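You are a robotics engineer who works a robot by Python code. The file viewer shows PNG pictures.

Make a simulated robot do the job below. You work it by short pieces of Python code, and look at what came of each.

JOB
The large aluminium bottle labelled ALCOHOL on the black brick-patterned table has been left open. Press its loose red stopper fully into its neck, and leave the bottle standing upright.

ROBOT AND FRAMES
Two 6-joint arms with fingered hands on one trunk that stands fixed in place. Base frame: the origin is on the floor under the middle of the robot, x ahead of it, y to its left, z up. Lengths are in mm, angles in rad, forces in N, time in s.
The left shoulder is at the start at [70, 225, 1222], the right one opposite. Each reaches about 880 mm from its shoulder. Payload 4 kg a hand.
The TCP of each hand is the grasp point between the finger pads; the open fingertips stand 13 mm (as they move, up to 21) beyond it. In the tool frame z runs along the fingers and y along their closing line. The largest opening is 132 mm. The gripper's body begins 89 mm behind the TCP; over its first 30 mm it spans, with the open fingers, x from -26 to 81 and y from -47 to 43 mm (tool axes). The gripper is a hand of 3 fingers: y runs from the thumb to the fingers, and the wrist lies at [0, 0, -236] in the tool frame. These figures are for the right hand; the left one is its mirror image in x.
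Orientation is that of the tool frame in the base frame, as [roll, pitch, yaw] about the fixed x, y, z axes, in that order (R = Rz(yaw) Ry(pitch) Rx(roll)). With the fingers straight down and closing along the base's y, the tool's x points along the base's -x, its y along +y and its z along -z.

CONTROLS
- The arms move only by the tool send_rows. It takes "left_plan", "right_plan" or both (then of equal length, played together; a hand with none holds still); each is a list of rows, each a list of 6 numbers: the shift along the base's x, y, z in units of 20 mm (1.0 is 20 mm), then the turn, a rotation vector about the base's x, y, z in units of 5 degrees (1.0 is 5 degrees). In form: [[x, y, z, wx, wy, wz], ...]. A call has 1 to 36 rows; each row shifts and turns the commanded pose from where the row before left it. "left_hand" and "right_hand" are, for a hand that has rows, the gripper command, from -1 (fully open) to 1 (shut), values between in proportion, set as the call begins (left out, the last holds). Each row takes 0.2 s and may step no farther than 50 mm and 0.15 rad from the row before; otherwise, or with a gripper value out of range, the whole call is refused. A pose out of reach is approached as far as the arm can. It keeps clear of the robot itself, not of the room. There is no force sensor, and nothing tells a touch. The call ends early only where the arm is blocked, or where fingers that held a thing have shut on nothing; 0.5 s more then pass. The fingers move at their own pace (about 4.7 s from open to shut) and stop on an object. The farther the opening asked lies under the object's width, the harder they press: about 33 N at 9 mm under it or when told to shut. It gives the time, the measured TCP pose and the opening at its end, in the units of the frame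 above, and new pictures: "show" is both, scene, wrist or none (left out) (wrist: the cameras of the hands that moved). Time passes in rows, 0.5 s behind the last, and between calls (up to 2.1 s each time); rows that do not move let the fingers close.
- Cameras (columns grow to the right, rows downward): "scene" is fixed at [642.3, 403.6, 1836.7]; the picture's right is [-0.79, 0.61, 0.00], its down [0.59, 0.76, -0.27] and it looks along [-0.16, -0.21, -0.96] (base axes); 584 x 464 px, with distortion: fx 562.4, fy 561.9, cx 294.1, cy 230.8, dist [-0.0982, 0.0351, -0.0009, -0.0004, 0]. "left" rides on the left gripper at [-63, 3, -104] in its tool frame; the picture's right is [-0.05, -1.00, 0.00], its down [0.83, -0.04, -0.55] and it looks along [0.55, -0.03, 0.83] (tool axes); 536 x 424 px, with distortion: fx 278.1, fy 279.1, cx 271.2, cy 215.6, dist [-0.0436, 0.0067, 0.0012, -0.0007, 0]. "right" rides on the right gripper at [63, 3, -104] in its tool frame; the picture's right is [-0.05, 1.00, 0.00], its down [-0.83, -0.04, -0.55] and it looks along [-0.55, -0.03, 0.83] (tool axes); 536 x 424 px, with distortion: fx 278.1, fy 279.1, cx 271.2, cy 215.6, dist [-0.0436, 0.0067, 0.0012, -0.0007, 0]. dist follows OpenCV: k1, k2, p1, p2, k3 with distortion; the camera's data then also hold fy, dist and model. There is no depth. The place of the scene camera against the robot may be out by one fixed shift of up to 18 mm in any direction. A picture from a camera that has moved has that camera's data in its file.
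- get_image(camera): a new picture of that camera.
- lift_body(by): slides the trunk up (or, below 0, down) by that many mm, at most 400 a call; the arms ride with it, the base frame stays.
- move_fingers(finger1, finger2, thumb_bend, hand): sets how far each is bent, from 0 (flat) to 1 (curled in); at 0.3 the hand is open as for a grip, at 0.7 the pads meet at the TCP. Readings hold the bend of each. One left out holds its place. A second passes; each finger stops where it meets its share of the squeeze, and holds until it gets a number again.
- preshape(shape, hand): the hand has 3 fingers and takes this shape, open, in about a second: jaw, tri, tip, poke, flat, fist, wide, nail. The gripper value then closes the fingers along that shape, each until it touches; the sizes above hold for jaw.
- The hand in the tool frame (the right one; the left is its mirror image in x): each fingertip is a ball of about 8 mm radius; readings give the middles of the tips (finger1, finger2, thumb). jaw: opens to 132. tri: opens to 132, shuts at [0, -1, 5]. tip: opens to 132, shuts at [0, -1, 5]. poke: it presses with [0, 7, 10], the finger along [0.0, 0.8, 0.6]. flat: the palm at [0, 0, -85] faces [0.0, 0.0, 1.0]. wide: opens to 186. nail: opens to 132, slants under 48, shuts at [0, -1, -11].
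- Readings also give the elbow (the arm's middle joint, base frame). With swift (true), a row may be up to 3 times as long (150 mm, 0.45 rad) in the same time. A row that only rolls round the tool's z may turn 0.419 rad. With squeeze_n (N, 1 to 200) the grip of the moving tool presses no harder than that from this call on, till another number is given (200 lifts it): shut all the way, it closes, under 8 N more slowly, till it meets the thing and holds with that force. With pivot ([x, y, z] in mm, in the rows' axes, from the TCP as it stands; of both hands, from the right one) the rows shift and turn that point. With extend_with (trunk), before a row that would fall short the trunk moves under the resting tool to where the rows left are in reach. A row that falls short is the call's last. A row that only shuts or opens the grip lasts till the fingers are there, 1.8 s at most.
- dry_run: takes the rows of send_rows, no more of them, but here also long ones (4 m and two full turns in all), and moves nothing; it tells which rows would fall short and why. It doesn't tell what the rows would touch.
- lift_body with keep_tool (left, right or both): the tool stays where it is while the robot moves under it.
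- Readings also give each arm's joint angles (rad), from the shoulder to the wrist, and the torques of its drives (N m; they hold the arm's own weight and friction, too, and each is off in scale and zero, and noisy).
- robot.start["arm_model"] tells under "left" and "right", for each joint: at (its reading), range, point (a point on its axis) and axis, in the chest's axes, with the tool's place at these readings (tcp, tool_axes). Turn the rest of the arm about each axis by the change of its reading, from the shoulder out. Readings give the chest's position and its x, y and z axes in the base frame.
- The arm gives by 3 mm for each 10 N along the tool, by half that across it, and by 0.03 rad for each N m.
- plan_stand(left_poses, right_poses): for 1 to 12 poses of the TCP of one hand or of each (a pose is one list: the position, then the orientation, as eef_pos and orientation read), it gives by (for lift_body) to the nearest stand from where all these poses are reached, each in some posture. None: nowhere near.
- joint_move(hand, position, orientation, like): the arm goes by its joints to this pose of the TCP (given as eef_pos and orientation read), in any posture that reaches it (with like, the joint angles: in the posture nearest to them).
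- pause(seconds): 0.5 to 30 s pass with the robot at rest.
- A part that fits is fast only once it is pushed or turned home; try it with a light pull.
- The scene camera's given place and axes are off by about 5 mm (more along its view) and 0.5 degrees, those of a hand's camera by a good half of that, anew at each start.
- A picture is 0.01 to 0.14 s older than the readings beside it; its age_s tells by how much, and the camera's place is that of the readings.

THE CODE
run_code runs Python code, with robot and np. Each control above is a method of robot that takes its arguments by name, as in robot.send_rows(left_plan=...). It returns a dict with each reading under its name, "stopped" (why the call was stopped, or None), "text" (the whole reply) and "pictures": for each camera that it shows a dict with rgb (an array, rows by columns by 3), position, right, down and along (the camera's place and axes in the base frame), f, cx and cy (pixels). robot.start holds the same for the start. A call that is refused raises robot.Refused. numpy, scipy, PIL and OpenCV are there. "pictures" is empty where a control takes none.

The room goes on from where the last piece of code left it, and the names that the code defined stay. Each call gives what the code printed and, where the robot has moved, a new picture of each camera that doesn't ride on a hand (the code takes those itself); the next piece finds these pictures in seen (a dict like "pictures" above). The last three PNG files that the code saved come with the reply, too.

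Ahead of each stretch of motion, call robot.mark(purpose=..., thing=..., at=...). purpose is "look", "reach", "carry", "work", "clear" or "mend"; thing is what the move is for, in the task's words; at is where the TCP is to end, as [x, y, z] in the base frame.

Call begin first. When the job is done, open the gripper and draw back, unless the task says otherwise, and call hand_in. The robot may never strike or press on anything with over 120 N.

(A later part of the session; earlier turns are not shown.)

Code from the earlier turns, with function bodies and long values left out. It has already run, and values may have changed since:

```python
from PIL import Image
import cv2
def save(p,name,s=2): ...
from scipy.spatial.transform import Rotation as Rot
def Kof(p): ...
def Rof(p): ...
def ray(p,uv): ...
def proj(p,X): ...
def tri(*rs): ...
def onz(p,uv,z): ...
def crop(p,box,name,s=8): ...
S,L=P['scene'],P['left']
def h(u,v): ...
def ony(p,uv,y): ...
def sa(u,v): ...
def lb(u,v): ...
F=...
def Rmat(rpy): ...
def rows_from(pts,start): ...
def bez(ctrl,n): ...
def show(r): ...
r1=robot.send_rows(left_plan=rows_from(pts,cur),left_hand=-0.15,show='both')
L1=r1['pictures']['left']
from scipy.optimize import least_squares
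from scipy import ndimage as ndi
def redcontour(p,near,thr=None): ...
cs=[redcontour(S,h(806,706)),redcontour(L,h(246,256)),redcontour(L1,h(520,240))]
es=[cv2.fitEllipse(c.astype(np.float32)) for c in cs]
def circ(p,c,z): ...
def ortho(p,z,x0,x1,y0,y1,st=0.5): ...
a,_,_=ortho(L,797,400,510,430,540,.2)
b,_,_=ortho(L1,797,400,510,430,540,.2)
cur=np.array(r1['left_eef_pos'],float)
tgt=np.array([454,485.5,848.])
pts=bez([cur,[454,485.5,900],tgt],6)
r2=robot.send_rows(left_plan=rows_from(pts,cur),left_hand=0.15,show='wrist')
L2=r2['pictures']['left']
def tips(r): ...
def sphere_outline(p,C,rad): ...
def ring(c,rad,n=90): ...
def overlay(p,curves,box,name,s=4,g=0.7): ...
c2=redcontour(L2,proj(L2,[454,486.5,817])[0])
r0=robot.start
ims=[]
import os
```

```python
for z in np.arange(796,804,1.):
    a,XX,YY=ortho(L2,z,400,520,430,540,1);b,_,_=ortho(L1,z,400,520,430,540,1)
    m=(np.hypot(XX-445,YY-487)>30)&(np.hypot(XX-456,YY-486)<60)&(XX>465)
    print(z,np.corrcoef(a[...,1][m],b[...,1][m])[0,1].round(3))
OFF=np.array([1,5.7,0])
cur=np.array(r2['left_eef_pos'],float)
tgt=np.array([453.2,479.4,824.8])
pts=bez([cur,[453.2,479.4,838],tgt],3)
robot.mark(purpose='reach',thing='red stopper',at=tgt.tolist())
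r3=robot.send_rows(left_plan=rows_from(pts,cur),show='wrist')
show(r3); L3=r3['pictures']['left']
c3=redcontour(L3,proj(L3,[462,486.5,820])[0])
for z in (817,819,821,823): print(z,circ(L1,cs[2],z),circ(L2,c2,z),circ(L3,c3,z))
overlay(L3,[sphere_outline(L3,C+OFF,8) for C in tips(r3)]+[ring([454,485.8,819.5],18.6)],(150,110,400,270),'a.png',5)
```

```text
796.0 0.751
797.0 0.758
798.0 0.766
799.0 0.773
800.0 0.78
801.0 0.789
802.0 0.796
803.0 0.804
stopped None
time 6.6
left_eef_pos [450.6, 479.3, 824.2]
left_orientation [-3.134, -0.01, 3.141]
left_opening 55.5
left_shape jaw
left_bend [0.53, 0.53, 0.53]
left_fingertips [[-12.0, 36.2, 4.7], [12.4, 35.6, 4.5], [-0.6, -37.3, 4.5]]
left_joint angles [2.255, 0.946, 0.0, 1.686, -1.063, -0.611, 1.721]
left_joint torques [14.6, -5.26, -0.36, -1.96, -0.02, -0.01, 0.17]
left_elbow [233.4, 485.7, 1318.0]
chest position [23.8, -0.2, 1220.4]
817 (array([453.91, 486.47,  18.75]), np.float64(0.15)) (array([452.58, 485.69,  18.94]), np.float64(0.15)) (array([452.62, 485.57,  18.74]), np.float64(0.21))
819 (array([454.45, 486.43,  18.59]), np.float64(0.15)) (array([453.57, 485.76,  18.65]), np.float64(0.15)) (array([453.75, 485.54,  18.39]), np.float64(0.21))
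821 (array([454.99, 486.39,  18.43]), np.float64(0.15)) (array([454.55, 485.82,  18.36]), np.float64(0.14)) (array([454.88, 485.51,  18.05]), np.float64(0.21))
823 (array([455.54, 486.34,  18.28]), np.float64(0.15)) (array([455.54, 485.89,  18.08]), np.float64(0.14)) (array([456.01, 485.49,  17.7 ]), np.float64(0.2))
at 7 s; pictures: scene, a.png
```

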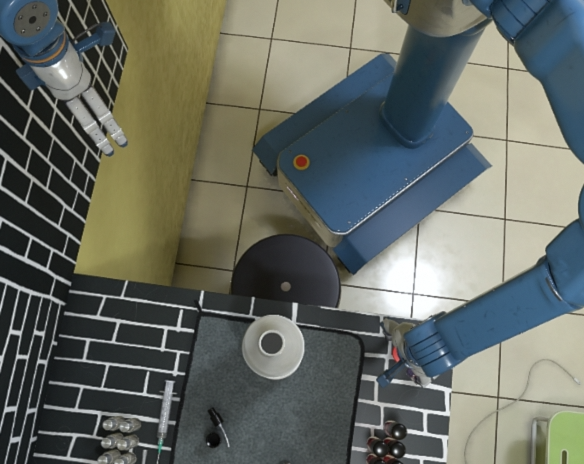

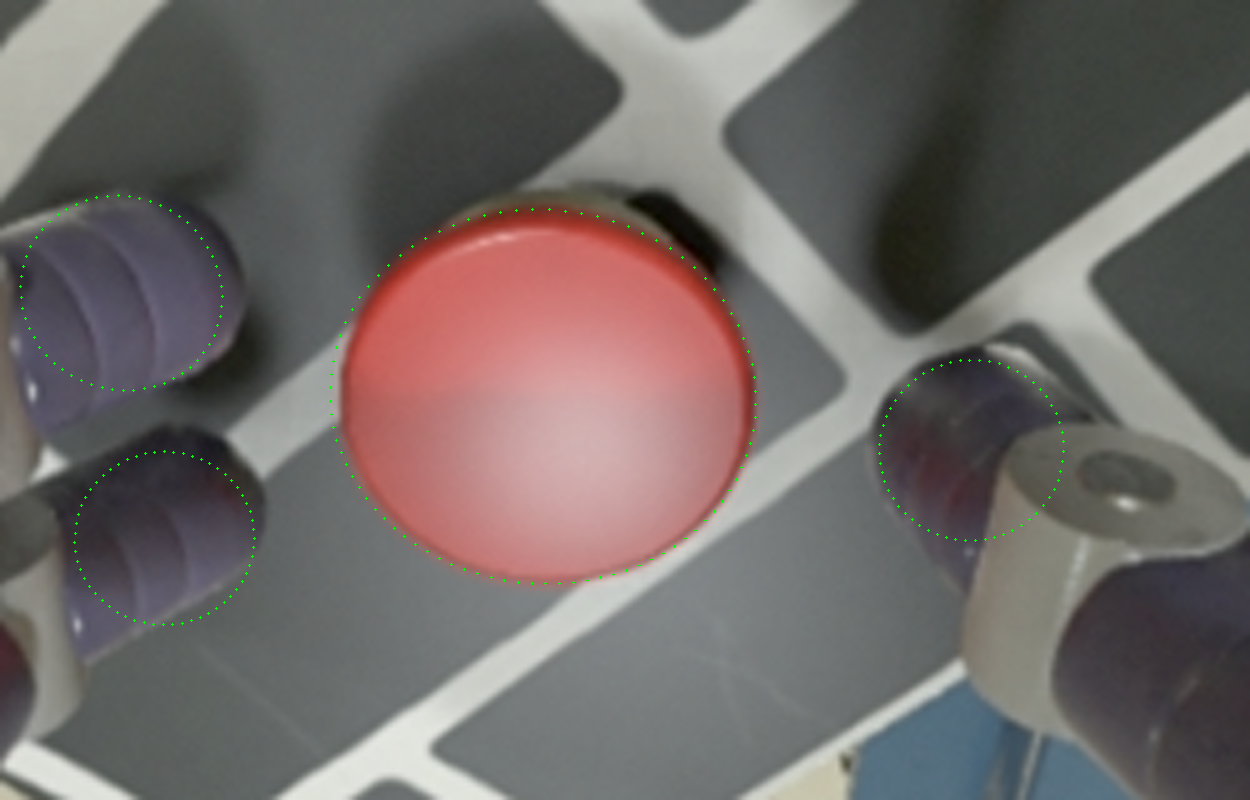

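```python
g=robot.get_image(camera='left'); L3b=g['pictures']['left']; print(L3b['position'],L3['position']); print(g['text'])
def feat(p,z,c,w=14):
    a,XX,YY=ortho(p,z,c[0]-w,c[0]+w,c[1]-w,c[1]+w,.25); a=np.log(a.astype(np.float32).mean(2)+10); return a
for c in [(497,487),(450,451),(508,532),(470,535),(480,469)]:
    a=feat(L1,799,c)
    out=[]
    for p in (L,L2,L3,L3b):
        b=feat(p,799,c); W=np.eye(2,3,dtype=np.float32)
        try:
            cc,W=cv2.findTransformECC(a,b,W,cv2.MOTION_TRANSLATION,(3,100,1e-5),None,15); out.append((round(cc,2),round(-W[1,2]*.25,2),round(-W[0,2]*.25,2)))
        except Exception as e: out.append(None)
    print(c,[None if o is None else tuple(round(float(v),2) for v in o) for o in out])
Image.fromarray(np.hstack([ortho(p,799,400,530,430,550,.3)[0] for p in (L1,L2,L3b)])).save('a.png')
Image.fromarray(np.hstack([ortho(p,821,428,483,460,512,.125)[0] for p in (L1,L2,L3b)])).save('b.png')
```

```text
[514.3 484.  925.9] [514.3 484.  925.9]
taken
(497, 487) [(0.9, 0.13, -0.37), (1.0, -1.64, -0.89), (0.95, -1.67, -1.09), (0.94, -1.66, -1.08)]
(450, 451) [(0.97, 0.05, -0.18), (0.83, -1.62, -0.66), (0.69, -1.51, -0.39), (0.69, -1.51, -0.38)]
(508, 532) [None, (0.49, -9.53, 2.7), None, None]
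(470, 535) [(0.98, 1.02, -1.41), (0.98, -4.86, 2.21), (0.97, 3.45, -6.21), (0.98, 6.17, -8.92)]
(480, 469) [(0.97, 0.4, -0.67), (0.86, -1.34, -0.94), (0.87, -1.36, -1.4), (0.86, -1.36, -1.41)]
at 7 s; pictures: a.png, b.png
```

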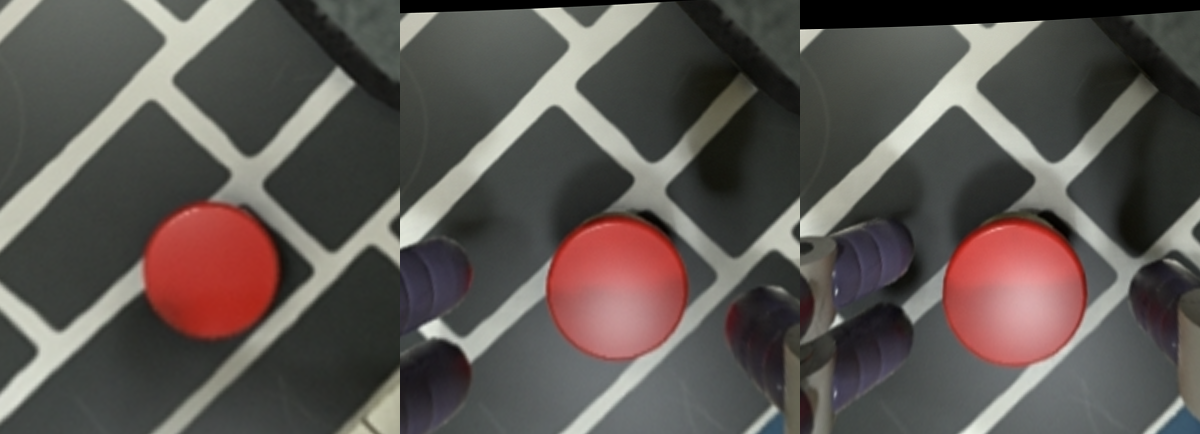

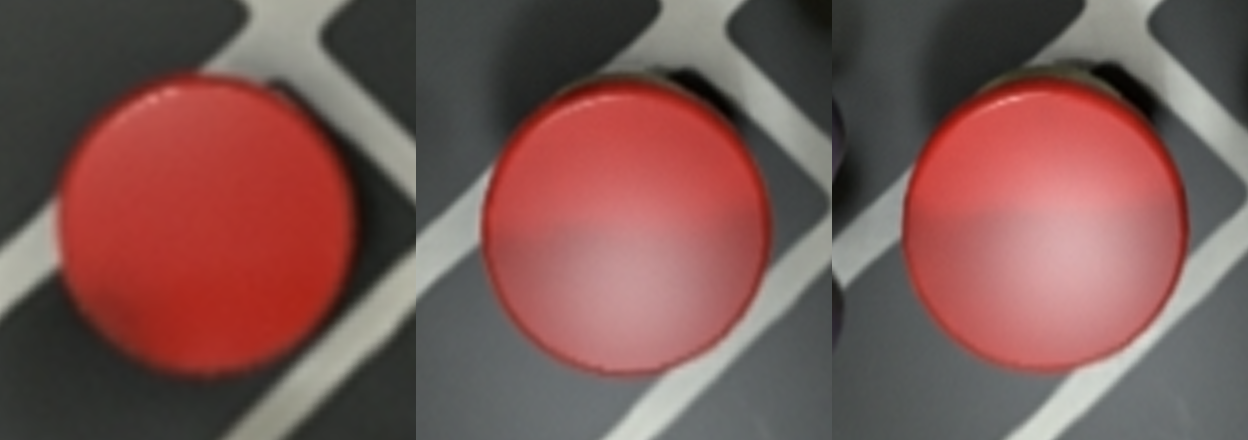

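```python
def nfeat(p,z,c,w=9):
    a,_,_=ortho(p,z,c[0]-w,c[0]+w,c[1]-w,c[1]+w,.25); a=a.astype(np.float32).mean(2)
    return a
def fromo(u,v): return (530-v*.3,550-u*.3)
cands=[fromo(150,90),fromo(175,45),fromo(247,172),fromo(325,262),fromo(372,240),fromo(50,342),(508,520),(478,543),(480,565),(438,412),(395,503),(373,476),(337,508),(424,537),(450,555),(514,560)]
views=[L,L1,L2,L3b];obs=[]
for j,c in enumerate(cands):
    a=nfeat(L1,799,c)
    gx=cv2.Sobel(cv2.GaussianBlur(a,(0,0),3),-1,1,0);gy=cv2.Sobel(cv2.GaussianBlur(a,(0,0),3),-1,0,1)
    ev=np.linalg.eigvalsh([[np.sum(gx*gx),np.sum(gx*gy)],[np.sum(gx*gy),np.sum(gy*gy)]])
    if ev[0]/ev[1]<0.15: print('skip',c); continue
    o=[(1,j,proj(L1,[*c,799])[0])];out=[]
    for i in (0,2,3):
        b=nfeat(views[i],799,c);W=np.eye(2,3,dtype=np.float32)
        if i: W[:,2]=[4,6]
        try: cc,W=cv2.findTransformECC(a,b,W,cv2.MOTION_TRANSLATION,(3,100,1e-5),None,21)
        except: continue
        out.append((i,round(cc,2),round(float(-W[1,2]*.25),2),round(float(-W[0,2]*.25),2)))
        if cc>.9: o.append((i,j,proj(views[i],[c[0]-W[1,2]*.25,c[1]-W[0,2]*.25,799])[0]))
    print(np.round(c),out)
    obs+=o
def adj(p,w,w2=np.zeros(3),t=np.zeros(3)):
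    q=dict(p);R=Rot.from_rotvec(w2).as_matrix()@Rof(p)@Rot.from_rotvec(w).as_matrix();q['right'],q['down'],q['along']=R.T;q['position']=p['position']+t;return q
def onzs(p,uv,z):
    x=cv2.undistortPoints(np.array(uv,float).reshape(-1,1,2),Kof(p),np.array(p['dist']))[:,0]
    d=np.c_[x,np.ones(len(x))]@Rof(p).T;return p['position']+d*((z-p['position'][2])/d[:,2])[:,None]
cc_=[cs[1],cs[2],c2,c3]
def res(x):
    w=x[:3];zt=x[3];st=x[4:8];pv=x[8:32].reshape(4,6);pt=x[32:].reshape(-1,2)
    V=[adj(views[i],w,pv[i,:3],pv[i,3:]) for i in range(4)]
    r=[w/.006,pv[:,:3].ravel()/.002,pv[:,3:].ravel()/.4,(pt-np.array(cands)).ravel()/30]
    for i,j,u in obs: r.append((proj(V[i],[*pt[j],zt])[0]-u)/.3)
    for i in range(4):
        c=cc_[i][np.linspace(0,len(cc_[i])-1,13).astype(int)[:-1]];Q=onzs(V[i],c,st[2]);D=np.linalg.norm(Q[0]-V[i]['position'])
        r.append((np.linalg.norm(Q[:,:2]-st[:2],axis=1)-st[3])/(D/278*.5))
    return np.concatenate(r)
x0=np.r_[0,0,0,799,454,486,818,18.6,np.zeros(24),np.ravel(cands)]
sol=least_squares(res,x0,loss='soft_l1',x_scale=np.r_[[.01]*3,[1]*5,([.01]*3+[1]*3)*4,[1]*(2*len(cands))]);print(sol.x[:8].round(4),np.sqrt(np.diag(np.linalg.inv(sol.jac.T@sol.jac)))[:8].round(4));print(sol.x[8:32].reshape(4,6).round(4))
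Wc=sol.x[:3]
```

```text
[503. 505.] [(0, 0.99, -0.15, -0.26), (2, 1.0, -1.7, -1.02), (3, 0.98, -1.84, -1.27)]
[516. 498.] [(0, 0.98, -0.16, -0.25), (2, 0.99, -1.75, -0.91), (3, 0.9, -2.77, -0.89)]
[478. 476.] [(0, 0.93, 0.33, -0.51), (2, 0.98, -1.56, -1.05), (3, 0.95, -1.45, -1.36)]
[451. 452.] [(0, 0.99, 0.09, -0.22), (2, 0.98, -1.73, -0.65), (3, 0.75, -1.18, 0.13)]
[458. 438.] [(0, 0.99, 0.05, -0.19), (2, 0.97, -1.53, -0.86), (3, 0.81, -1.25, -1.25)]
[427. 535.] [(0, 0.99, 0.27, -0.33), (2, 0.47, -0.63, -5.02)]
skip (508, 520)
skip (478, 543)
[480 565] []
[438 412] [(0, 0.86, -0.0, -0.64), (2, 0.89, -1.32, -0.84), (3, 0.73, -0.85, -0.56)]
[395 503] [(0, 0.98, 0.25, -0.27), (2, 0.98, -1.49, -0.85), (3, 0.98, -1.03, -1.11)]
[373 476] [(0, 0.87, 0.9, -0.36), (2, 0.93, -1.03, -1.0), (3, 0.93, -0.64, -1.07)]
[337 508] [(0, 0.91, 0.6, -0.85), (2, 0.89, -0.91, -1.36), (3, 0.87, 0.14, -1.76)]
[424 537] [(0, 0.99, 0.13, -0.23), (2, 0.95, -5.8, -11.58)]
[450 555] [(0, 0.99, 0.24, -0.49), (2, 0.69, -6.71, 6.35)]
skip (514, 560)
[-2.700000e-03  2.100000e-03  7.000000e-04  7.984934e+02  4.522031e+02
  4.854518e+02  8.166561e+02  1.891930e+01] [0.0036 0.0031 0.0046 0.9674 0.7374 0.572  1.0101 0.1267]
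[[ 3.000e-04  6.000e-04  5.000e-04  6.400e-03 -3.310e-02  7.100e-02]
 [-1.400e-03  2.000e-03  8.000e-04 -6.444e-01 -1.525e-01 -3.401e-01]
 [ 2.000e-04 -1.000e-03 -5.000e-04  7.610e-02  9.620e-02 -1.408e-01]
 [ 4.000e-04 -9.000e-04 -7.000e-04  3.499e-01  8.790e-02  5.426e-01]]
at 7 s; pictures: none, as the robot has not moved
```

```python
print('plug edge',onz(L3,(263.6,147.0),798.5))
robot.mark(purpose='reach',thing='red stopper',at=[451.3,479.3,822])
r4=robot.send_rows(left_plan=[[0.7/20,0,-2.2/20,0,0,0]]+[[0]*6]*5,left_hand=1,squeeze_n=20,show='wrist')
show(r4); L4=r4['pictures']['left']
c4=redcontour(L4,proj(L4,[462,486.5,820])[0])
for z in (815,817,819,821): print(z,circ(L3,c3,z),circ(L4,c4,z))
overlay(L4,[sphere_outline(L4,C+OFF,8) for C in tips(r4)],(150,110,400,270),'a.png',5)
```

```text
plug edge [466.68191828 484.16736361 798.5       ]
stopped None
time 8.3
left_eef_pos [453.0, 479.7, 820.7]
left_orientation [-3.134, -0.009, 3.141]
left_opening 30.7
left_shape jaw
left_bend [0.61, 0.61, 0.6]
left_fingertips [[-11.8, 23.0, 4.6], [11.3, 22.6, 4.6], [0.1, -22.8, 2.9]]
left_joint angles [2.244, 0.939, 0.0, 1.679, -1.049, -0.604, 1.712]
left_joint torques [13.77, -5.57, -0.37, -2.01, 0.04, -0.05, 0.15]
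left_elbow [235.0, 484.2, 1317.7]
chest position [23.9, -0.3, 1220.4]
815 (array([451.48, 485.6 ,  19.08]), np.float64(0.22)) (array([452.9 , 486.89,  18.55]), np.float64(4.99))
817 (array([452.62, 485.57,  18.74]), np.float64(0.21)) (array([454.05, 486.86,  18.2 ]), np.float64(4.89))
819 (array([453.75, 485.54,  18.39]), np.float64(0.21)) (array([455.21, 486.82,  17.86]), np.float64(4.8))
821 (array([454.88, 485.51,  18.05]), np.float64(0.21)) (array([456.36, 486.79,  17.52]), np.float64(4.71))
at 8 s; pictures: scene, a.png
```

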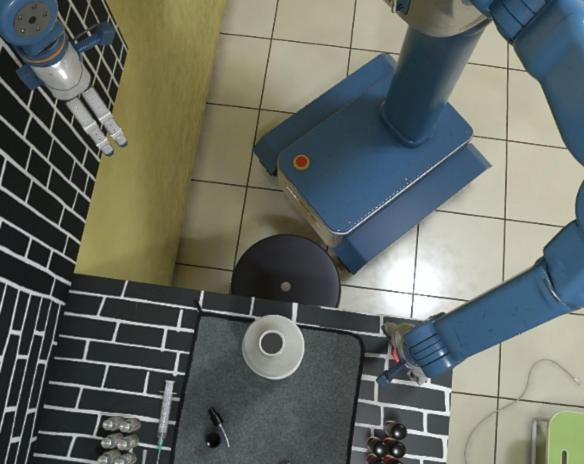

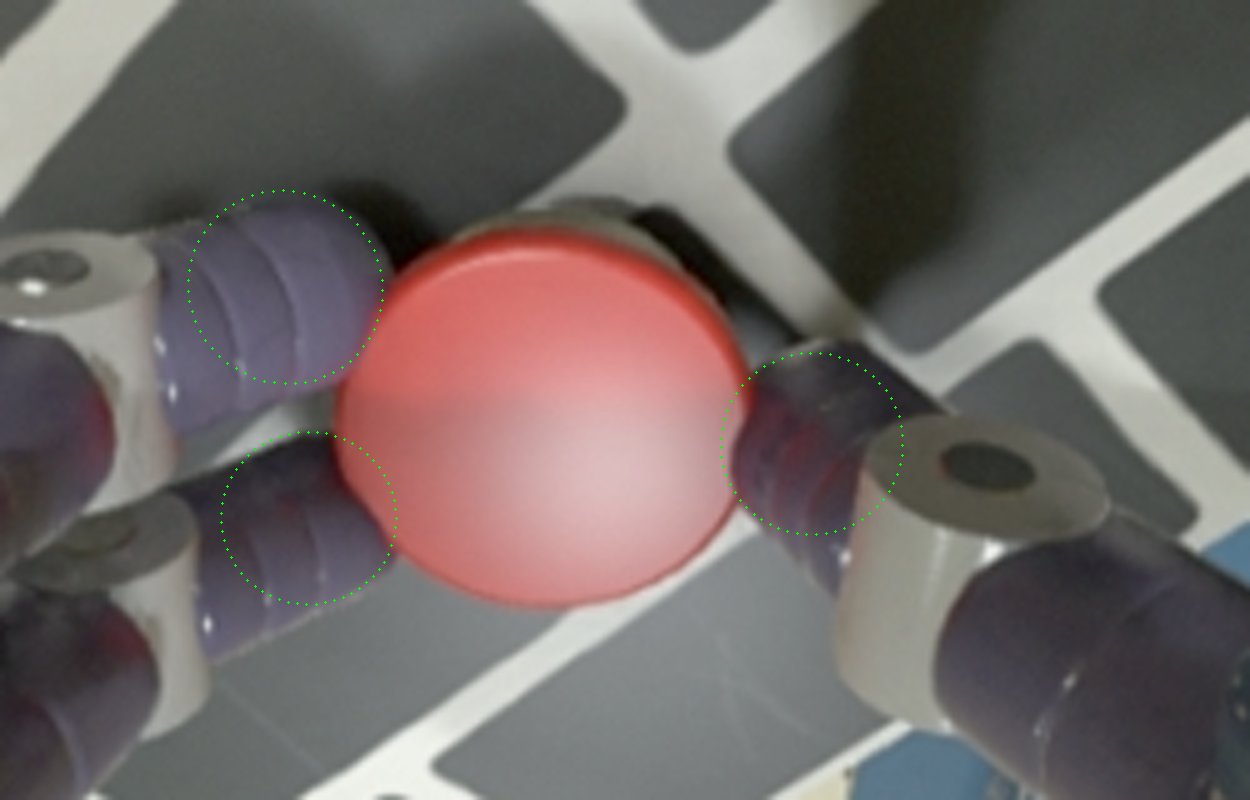

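```python
La=adj(L,Wc)
Xs=[onz(La,b,798.5) for a,b in F]
extra=[(h(603,324),tri(ray(La,h(693,303)),ray(adj(L1,Wc),h(901,313)),ray(adj(L2,Wc),h(948,341)))[0]),(es[0][0],np.array([452.3,485.5,816.7]))]
print(extra)
def rs(x):
    q=adj(S,x[:3],t=x[3:6]); r=[x[:3]/.009,(x[3:6]-OFF)/9]
    for (a,b),X in zip(F,Xs): r.append((proj(q,X)[0]-a)/.7)
    r.append((proj(q,extra[0][1])[0]-extra[0][0])/2); r.append((proj(q,extra[1][1])[0]-extra[1][0])/.4)
    r.append([tri(ray(q,h(571,573)),ray(La,h(554,148)))[1][0]*0])
    return np.concatenate(r)
ss=least_squares(rs,np.zeros(6),loss='soft_l1',x_scale=[.01]*3+[1]*3);print(ss.x,ss.fun.round(1))
Sa=adj(S,ss.x[:3],t=ss.x[3:])
crop(S,(240,310,310,385),'a.png',12); crop(L,(90,0,170,40),'b.png',12)
```

```text
[((301.25, 161.75), array([228.43255012, -87.13941053, 269.10454722])), ((402.3970642089844, 352.85302734375), array([452.3, 485.5, 816.7]))]
[-4.03775610e-03  9.56815355e-04  1.36175054e-03 -2.31793539e+00
  5.93189170e+00  1.86277171e-01] [-0.4  0.1  0.2 -0.4  0.   0.  -1.4 -0.2 -1.  -0.1 -1.4  0.7 -0.2 -0.2
 -5.4  0.4 -0.2 -0.3 -0.7  0.5  1.1  0.8  0.8 -0.4  0.6 -1.5  0.4 -0.5
  1.8  2.4  0.2  0.3  0.8 -0.3  0. ]
at 8 s; pictures: a.png, b.png
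```

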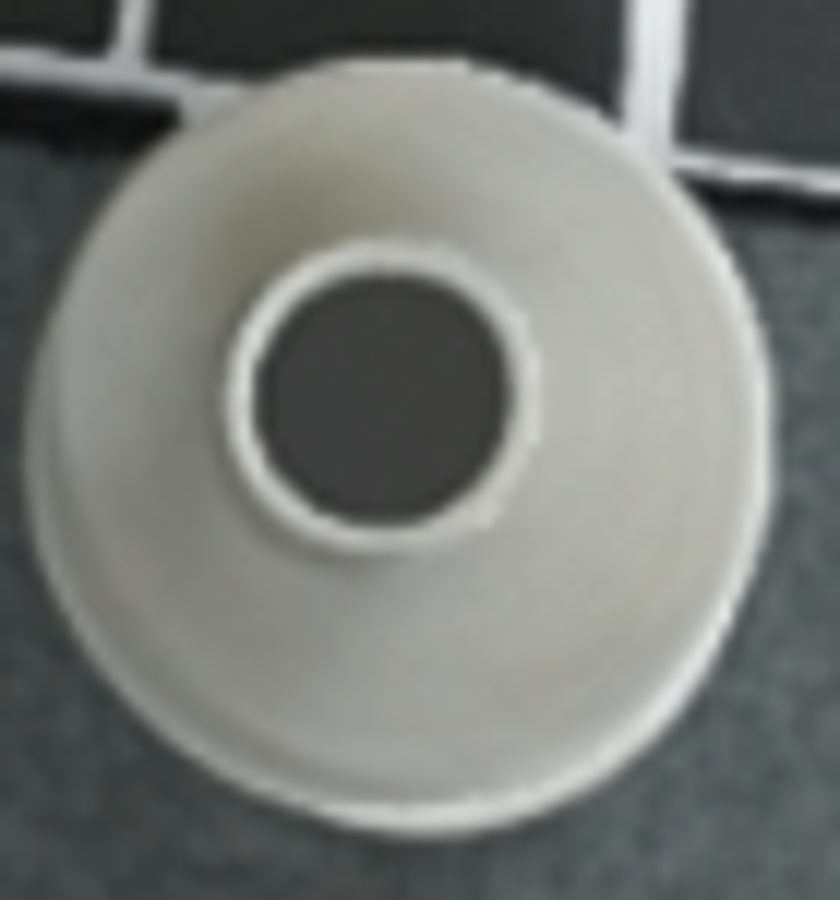

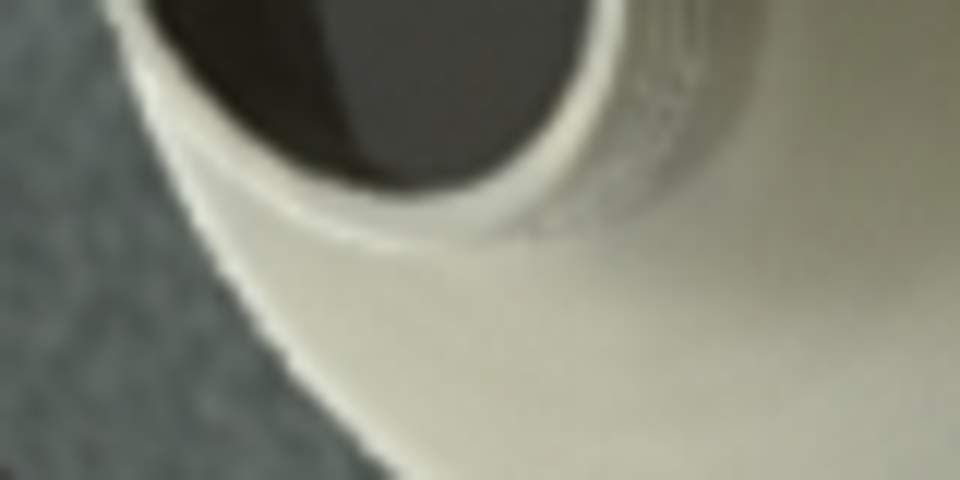

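```python
def darkcontour(p,near,thr):
    m=np.asarray(p['rgb']).astype(np.float32).mean(2)
    s=4; M=cv2.resize(m,None,fx=s,fy=s,interpolation=cv2.INTER_CUBIC)
    lab,n=ndi.label(M<thr); k=lab[int(near[1]*s),int(near[0]*s)]
    c=max(cv2.findContours((lab==k).astype(np.uint8),cv2.RETR_EXTERNAL,cv2.CHAIN_APPROX_NONE)[0],key=len)[:,0]
    c=(c+.5)/s-.5; return c[c[:,1]>0.5]
mS=darkcontour(S,(272,343),128); mL=darkcontour(L,(122,6),118)
for z in range(1035,1066,5): print(z,circ(Sa,mS,z),circ(La,mL,z))
```

```text
1035 (array([630.07, 344.99,  14.98]), np.float64(0.2)) (array([631.39, 350.47,  16.05]), np.float64(0.07))
1040 (array([630.13, 345.39,  14.89]), np.float64(0.2)) (array([630.98, 348.25,  15.75]), np.float64(0.06))
1045 (array([630.19, 345.79,  14.8 ]), np.float64(0.2)) (array([630.58, 346.03,  15.46]), np.float64(0.06))
1050 (array([630.25, 346.19,  14.7 ]), np.float64(0.2)) (array([630.17, 343.81,  15.17]), np.float64(0.06))
1055 (array([630.31, 346.6 ,  14.61]), np.float64(0.2)) (array([629.77, 341.59,  14.87]), np.float64(0.06))
1060 (array([630.37, 347.  ,  14.52]), np.float64(0.19)) (array([629.36, 339.36,  14.58]), np.float64(0.06))
1065 (array([630.44, 347.4 ,  14.42]), np.float64(0.19)) (array([628.95, 337.14,  14.29]), np.float64(0.06))
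at 8 s; pictures: none, as the robot has not moved
```

```python
cur=np.array(r4['left_eef_pos'],float)
tgt=np.array([612,346,1105.])
pts=bez([cur,[453,480,1000],[480,455,1150],tgt],17)
robot.mark(purpose='carry',thing='red stopper',at=tgt.tolist())
r5=robot.send_rows(left_plan=rows_from(pts,cur),show='wrist')
show(r5); L5=r5['pictures']['left']; save(L5,'left.png')
overlay(L5,[sphere_outline(L5,C+OFF,8) for C in tips(r5)]+[ring([630.3,346,1045],15)],(150,70,400,270),'a.png',5)
```

```text
stopped None
time 12.7
left_eef_pos [613.6, 346.6, 1105.5]
left_orientation [-3.138, -0.001, -3.141]
left_opening 30.8
left_shape jaw
left_bend [0.61, 0.62, 0.6]
left_fingertips [[-11.8, 23.0, 4.6], [11.3, 22.6, 4.6], [0.1, -22.8, 2.9]]
left_joint angles [2.477, 0.278, 0.0, 1.286, -0.23, -1.164, 1.485]
left_joint torques [19.2, -1.59, -0.47, -4.5, -0.02, -0.09, 0.14]
left_elbow [282.6, 315.1, 1447.4]
chest position [24.0, -0.4, 1220.4]
at 13 s; pictures: scene, left.png, a.png
```

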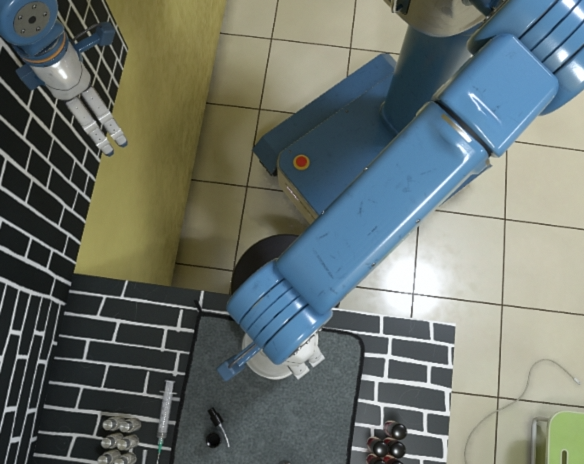

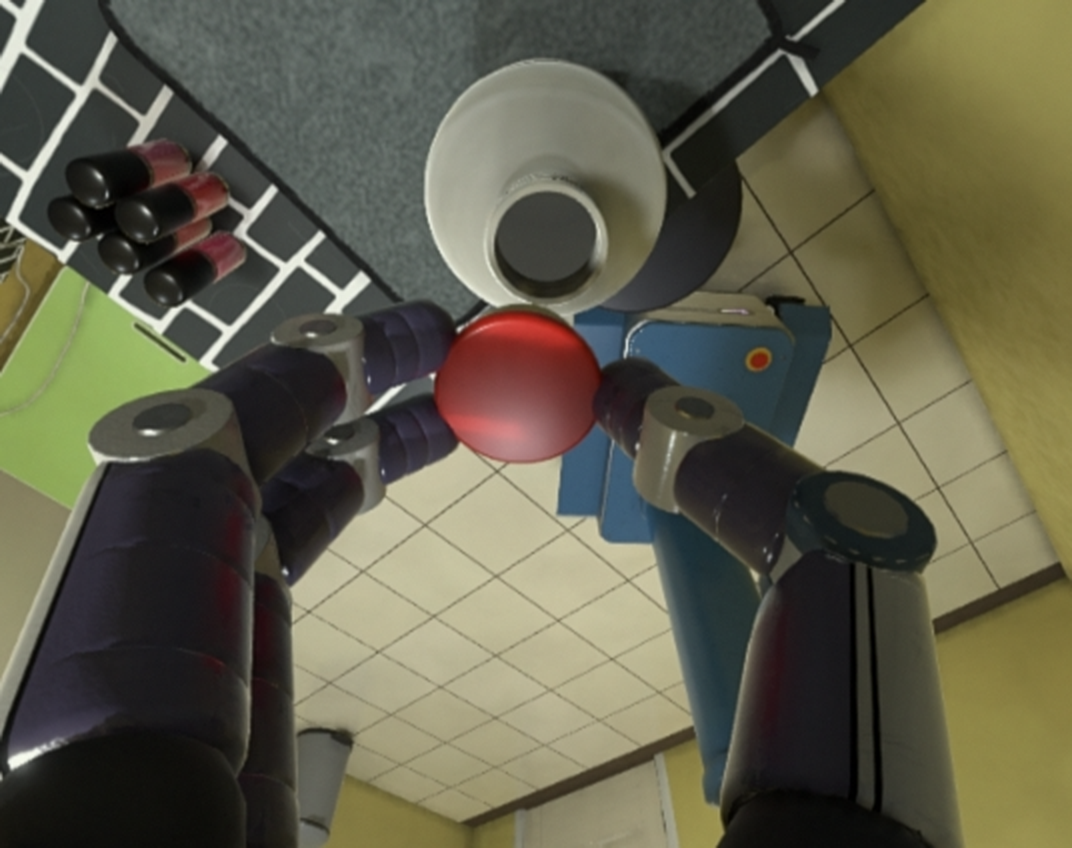

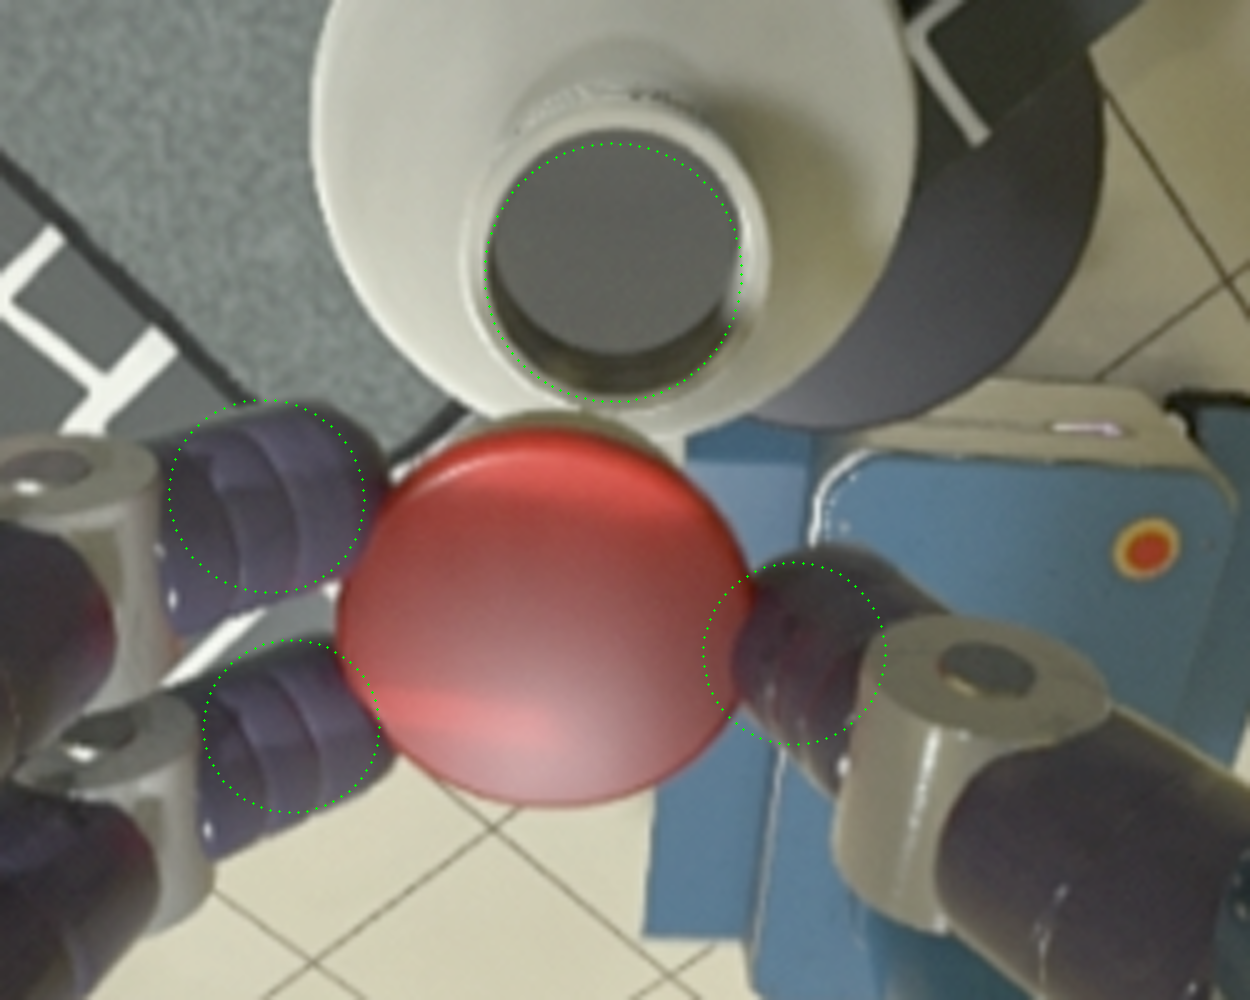

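```python
for p,r in ((L,r0),(L1,r1),(L2,r2),(L3,r3),(L4,r4),(L5,r5)):
    R=Rmat(r['left_orientation']); print((R.T@(p['position']-r['left_eef_pos'])).round(1),(R.T@p['along']).round(4),(R.T@p['right']).round(4),p['position'],p['along'],p['right'])
L5a=adj(L5,Wc);L4a=adj(L4,Wc)
m5=darkcontour(L5,(272,120),110)
for z in range(1040,1056,2): print(z,circ(Sa,mS,z)[0],circ(La,mL,z)[0],circ(L5a,m5,z))
def a5(u,v,y0=70): return (150+(u+.5)/5-.5,y0+(v+.5)/5-.5)
def edgefit(p,c,z,rad,angs,kind='red',w=2.5):
    im=np.asarray(p['rgb']).astype(np.float32)
    m=im[...,0]-(im[...,1]+im[...,2])/2 if kind=='red' else im.mean(2)
    out=[]
    for a in np.radians(angs):
        rr=np.linspace(rad-w,rad+w,51);Q=np.c_[c[0]+rr*np.cos(a),c[1]+rr*np.sin(a),z+0*rr];uv=proj(p,Q)
        v=ndi.map_coordinates(m,[uv[:,1],uv[:,0]],order=3);d=ndi.gaussian_filter1d(v,2,order=1)
        out.append(uv[np.argmin(d) if kind!='up' else np.argmax(d)])
    return np.array(out)
angs=np.r_[-60:61:5,130:236:5]
for p,c,z in ((adj(L3,Wc),[452.5,485.5],816.7),(L4a,[454,486.5],816.7),(L5a,[615,351],816.7+L5['position'][2]-L4['position'][2]-.5)):
    e=edgefit(p,c,z,18.8,angs); x=circ(p,e,z)[0]; e=edgefit(p,x[:2],z,x[2],angs,w=1.5); print(z,circ(p,e,z))
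zs=z
pl=[a5(*u) for u in [(470,432),(500,417),(550,409),(600,414),(640,430),(670,452)]]
print('plug',circ(L5a,pl,zs-18), onzs(L5a,pl,zs-18))
overlay(L5a,[],(230,75,320,175),'a.png',10)
```

```text
[ -61.    4. -103.] [ 0.553  -0.0277  0.8327] [-0.0522 -0.9987  0.0013] [ 609.2  229.  1308.5] [-0.5555 -0.0279 -0.831 ] [ 5.160e-02 -9.987e-01 -9.000e-04]
[ -62.     5.8 -104.6] [ 0.5523 -0.0309  0.833 ] [-0.0532 -0.9985 -0.0015] [ 518.4  481.3 1055. ] [-0.559  -0.0338 -0.8284] [ 0.0517 -0.9986  0.0057]
[ -61.6    4.3 -102. ] [ 0.5554 -0.0287  0.8311] [-5.210e-02 -9.987e-01  4.000e-04] [517.6 490.2 949. ] [-0.5638 -0.0319 -0.8253] [ 0.0496 -0.9988  0.0047]
[ -62.7    4.  -102.4] [ 0.5546 -0.0289  0.8316] [-0.0498 -0.9987 -0.0015] [514.3 484.  925.9] [-0.5629 -0.0349 -0.8258] [ 0.0493 -0.9987  0.0086]
[ -62.     4.2 -104. ] [ 0.5539 -0.0296  0.8321] [-0.0504 -0.9987 -0.0021] [515.9 484.7 924.1] [-0.5614 -0.0356 -0.8268] [ 0.0499 -0.9987  0.0092]
[ -62.8    2.6 -103.4] [ 0.5548 -0.0289  0.8315] [-5.200e-02 -9.986e-01 -1.000e-04] [ 676.5  349.6 1208.8] [-0.5556 -0.0322 -0.8308] [ 0.0526 -0.9986  0.0036]
1040 [630.13 345.39  14.89] [630.98 348.25  15.75] (array([385.45, 346.85, 270.47]), np.float64(57.3))
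1042 [630.15 345.55  14.85] [630.82 347.36  15.64] (array([388.89, 346.88, 267.26]), np.float64(56.62))
1044 [630.18 345.71  14.82] [630.66 346.47  15.52] (array([392.34, 346.91, 264.06]), np.float64(55.94))
1046 [630.2  345.87  14.78] [630.5  345.58  15.4 ] (array([395.79, 346.95, 260.85]), np.float64(55.26))
1048 [630.23 346.03  14.74] [630.33 344.69  15.28] (array([399.24, 346.98, 257.65]), np.float64(54.58))
1050 [630.25 346.19  14.7 ] [630.17 343.81  15.17] (array([402.69, 347.01, 254.44]), np.float64(53.9))
1052 [630.28 346.35  14.67] [630.01 342.92  15.05] (array([406.14, 347.05, 251.24]), np.float64(53.23))
1054 [630.3  346.52  14.63] [629.85 342.03  14.93] (array([409.59, 347.08, 248.03]), np.float64(52.55))
816.7 (array([451.79, 485.35,  18.95]), np.float64(0.14))
816.7 (array([452.31, 485.81,  19.14]), np.float64(0.3))
1100.9 (array([613.59, 351.  ,  19.2 ]), np.float64(0.29))
plug (array([612.33, 350.45,  15.83]), np.float64(0.04)) [[ 625.37721883  359.36785917 1082.9       ]
 [ 627.02406873  356.51990102 1082.9       ]
 [ 628.05637271  351.79911881 1082.9       ]
 [ 627.8013762   347.04384283 1082.9       ]
 [ 626.39825256  343.14543844 1082.9       ]
 [ 624.31587399  340.10770057 1082.9       ]]
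at 13 s; pictures: a.png
```

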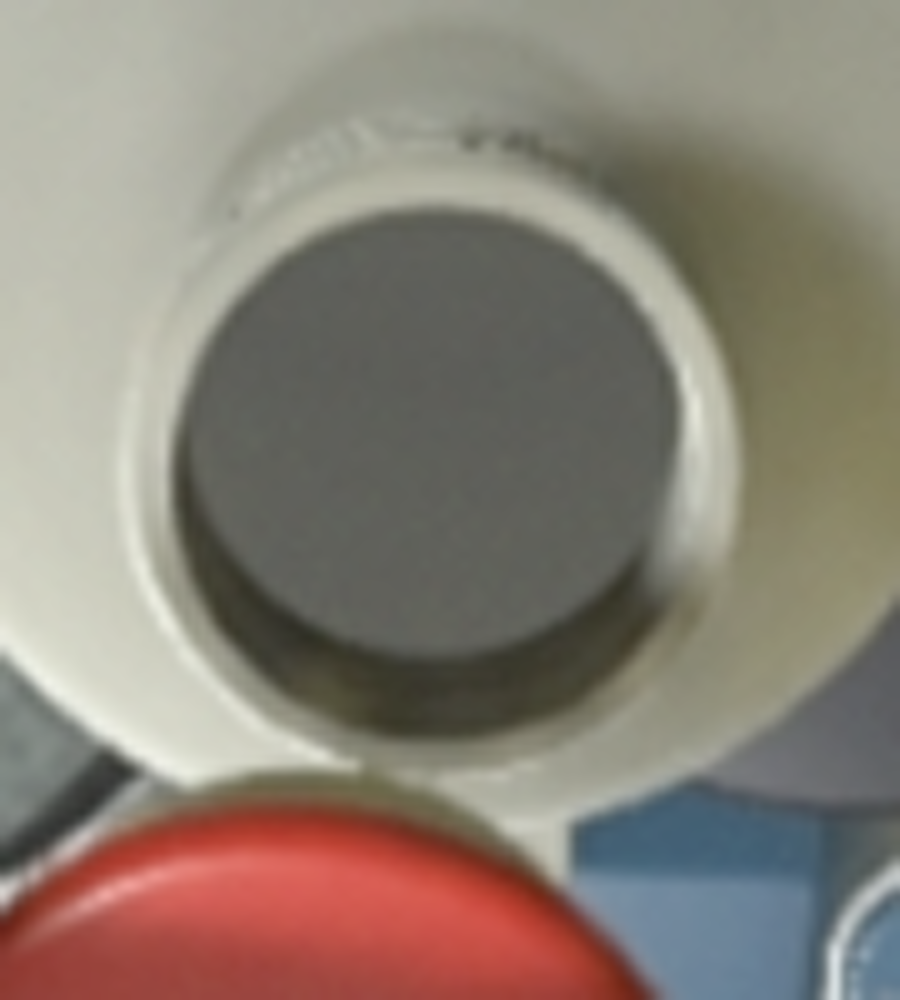

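```python
am=np.r_[-80:215:5]
e=edgefit(L5a,[631,346],1045,15.4,am,'up',1.8);x=circ(L5a,e,1045)[0];m5=edgefit(L5a,x[:2],1045,x[2],am,'up',1.2)
eS=edgefit(Sa,[630.2,345.8],1045,15,np.r_[0:360:5],'up',2.5)
eL=edgefit(La,[630.6,346],1045,15.4,np.r_[100:262:4],'up',2.5)
for z in range(1040,1056,2): print(z,circ(Sa,eS,z)[0],circ(La,eL,z)[0],circ(L5a,m5,z))
x=circ(L5a,m5,1045)[0]
overlay(L5a,[ring([x[0],x[1],1045],x[2]),ring([x[0],x[1],1045],18.3),ring([x[0],x[1],1032],x[2]),ring([613.6,351,1100.9],19.1),ring([613.6,351,1082.9],14.5)],(210,75,320,240),'a.png',7)
```

```text
1040 [630.22 345.31  15.01] [630.03 348.12  14.99] (array([629.63, 345.1 ,  15.92]), np.float64(0.35))
1042 [630.24 345.47  14.98] [629.87 347.24  14.87] (array([630.18, 345.15,  15.73]), np.float64(0.34))
1044 [630.26 345.63  14.94] [629.71 346.35  14.75] (array([630.74, 345.21,  15.54]), np.float64(0.34))
1046 [630.29 345.79  14.9 ] [629.55 345.46  14.64] (array([631.29, 345.26,  15.35]), np.float64(0.33))
1048 [630.31 345.96  14.86] [629.39 344.58  14.52] (array([631.85, 345.31,  15.17]), np.float64(0.33))
1050 [630.34 346.12  14.82] [629.23 343.69  14.41] (array([632.4 , 345.37,  14.98]), np.float64(0.33))
1052 [630.36 346.28  14.79] [629.07 342.8   14.29] (array([632.96, 345.42,  14.79]), np.float64(0.32))
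1054 [630.39 346.44  14.75] [628.91 341.91  14.17] (array([633.51, 345.48,  14.6 ]), np.float64(0.32))
at 13 s; pictures: a.png
```

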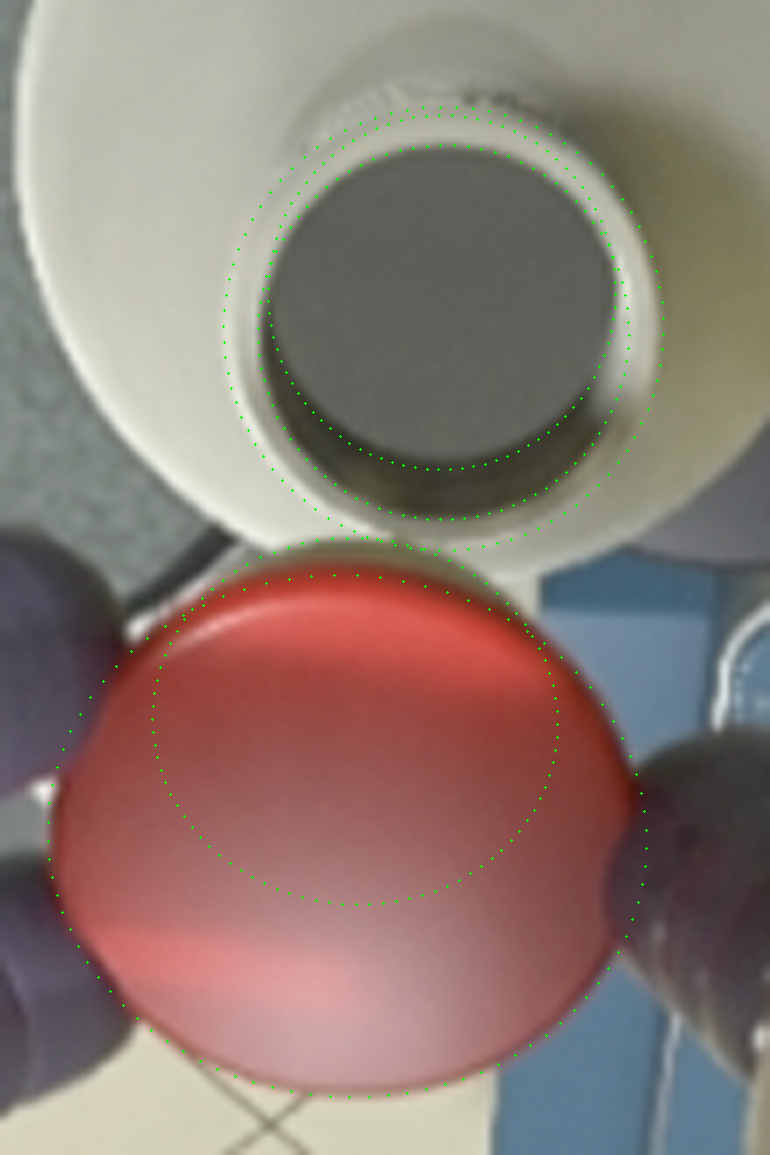

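```python
cur=np.array(r5['left_eef_pos'],float)
tgt=cur+[17.5,-5.8,-32]
pts=bez([cur,tgt+[0,0,22],tgt],5)
robot.mark(purpose='carry',thing='red stopper',at=tgt.tolist())
r6=robot.send_rows(left_plan=rows_from(pts,cur),show='wrist')
show(r6); L6=adj(robot.get_image(camera='left')['pictures']['left'],Wc); print(L6['position'],L6['position']-L5['position'])
def carry_pts(p_from,p_to,X): return (np.array(X)-p_from['position'])@Rof(p_from)@Rof(p_to).T+p_to['position']
print(carry_pts(L5a,L6,[[613.6,351,1100.9],[613.6,351,1082.9]]))
M=np.array([631.1,345.2,1045.5])
eb=edgefit(L5a,M[:2],990,44,np.r_[-100:130:5],'g',4)
for z in (970,980,990,1000): print(z,circ(L5a,eb,z))
eb6=edgefit(L6,M[:2],990,44,np.r_[-100:101:5],'g',4)
for z in (970,980,990,1000): print(z,circ(L6,eb6,z))
overlay(L6,[ring(M,15.4),ring(M,18.3),carry_pts(L5a,L6,ring([613.6,351,1082.9],14.5))],(190,110,340,240),'a.png',7)
overlay(L6,[],(190,110,340,240),'b.png',7)
```

```text
stopped None
time 14.2
left_eef_pos [629.9, 341.4, 1074.6]
left_orientation [-3.138, -0.001, -3.141]
left_opening 30.8
left_shape jaw
left_bend [0.61, 0.62, 0.6]
left_fingertips [[-11.8, 23.0, 4.6], [11.3, 22.6, 4.6], [0.1, -22.8, 2.9]]
left_joint angles [2.386, 0.26, 0.0, 1.234, -0.201, -1.126, 1.475]
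left_joint torques [21.38, -1.19, -0.37, -4.24, -0.03, 0.0, 0.19]
left_elbow [304.6, 309.0, 1426.3]
chest position [24.0, -0.4, 1220.4]
[ 691.9  346.2 1177.2] [ 15.4  -3.4 -31.6]
[[ 628.70511628  347.684747   1069.4773903 ]
 [ 628.65473392  347.69761124 1051.4780383 ]]
970 (array([628.59, 344.91,  49.24]), np.float64(0.35))
980 (array([630.6 , 345.11,  47.18]), np.float64(0.34))
990 (array([632.6 , 345.31,  45.12]), np.float64(0.32))
1000 (array([634.61, 345.51,  43.05]), np.float64(0.31))
970 (array([625.27, 345.8 ,  49.73]), np.float64(0.64))
980 (array([628.49, 345.82,  47.33]), np.float64(0.61))
990 (array([631.71, 345.84,  44.93]), np.float64(0.58))
1000 (array([634.92, 345.86,  42.53]), np.float64(0.55))
at 14 s; pictures: scene, a.png, b.png
```

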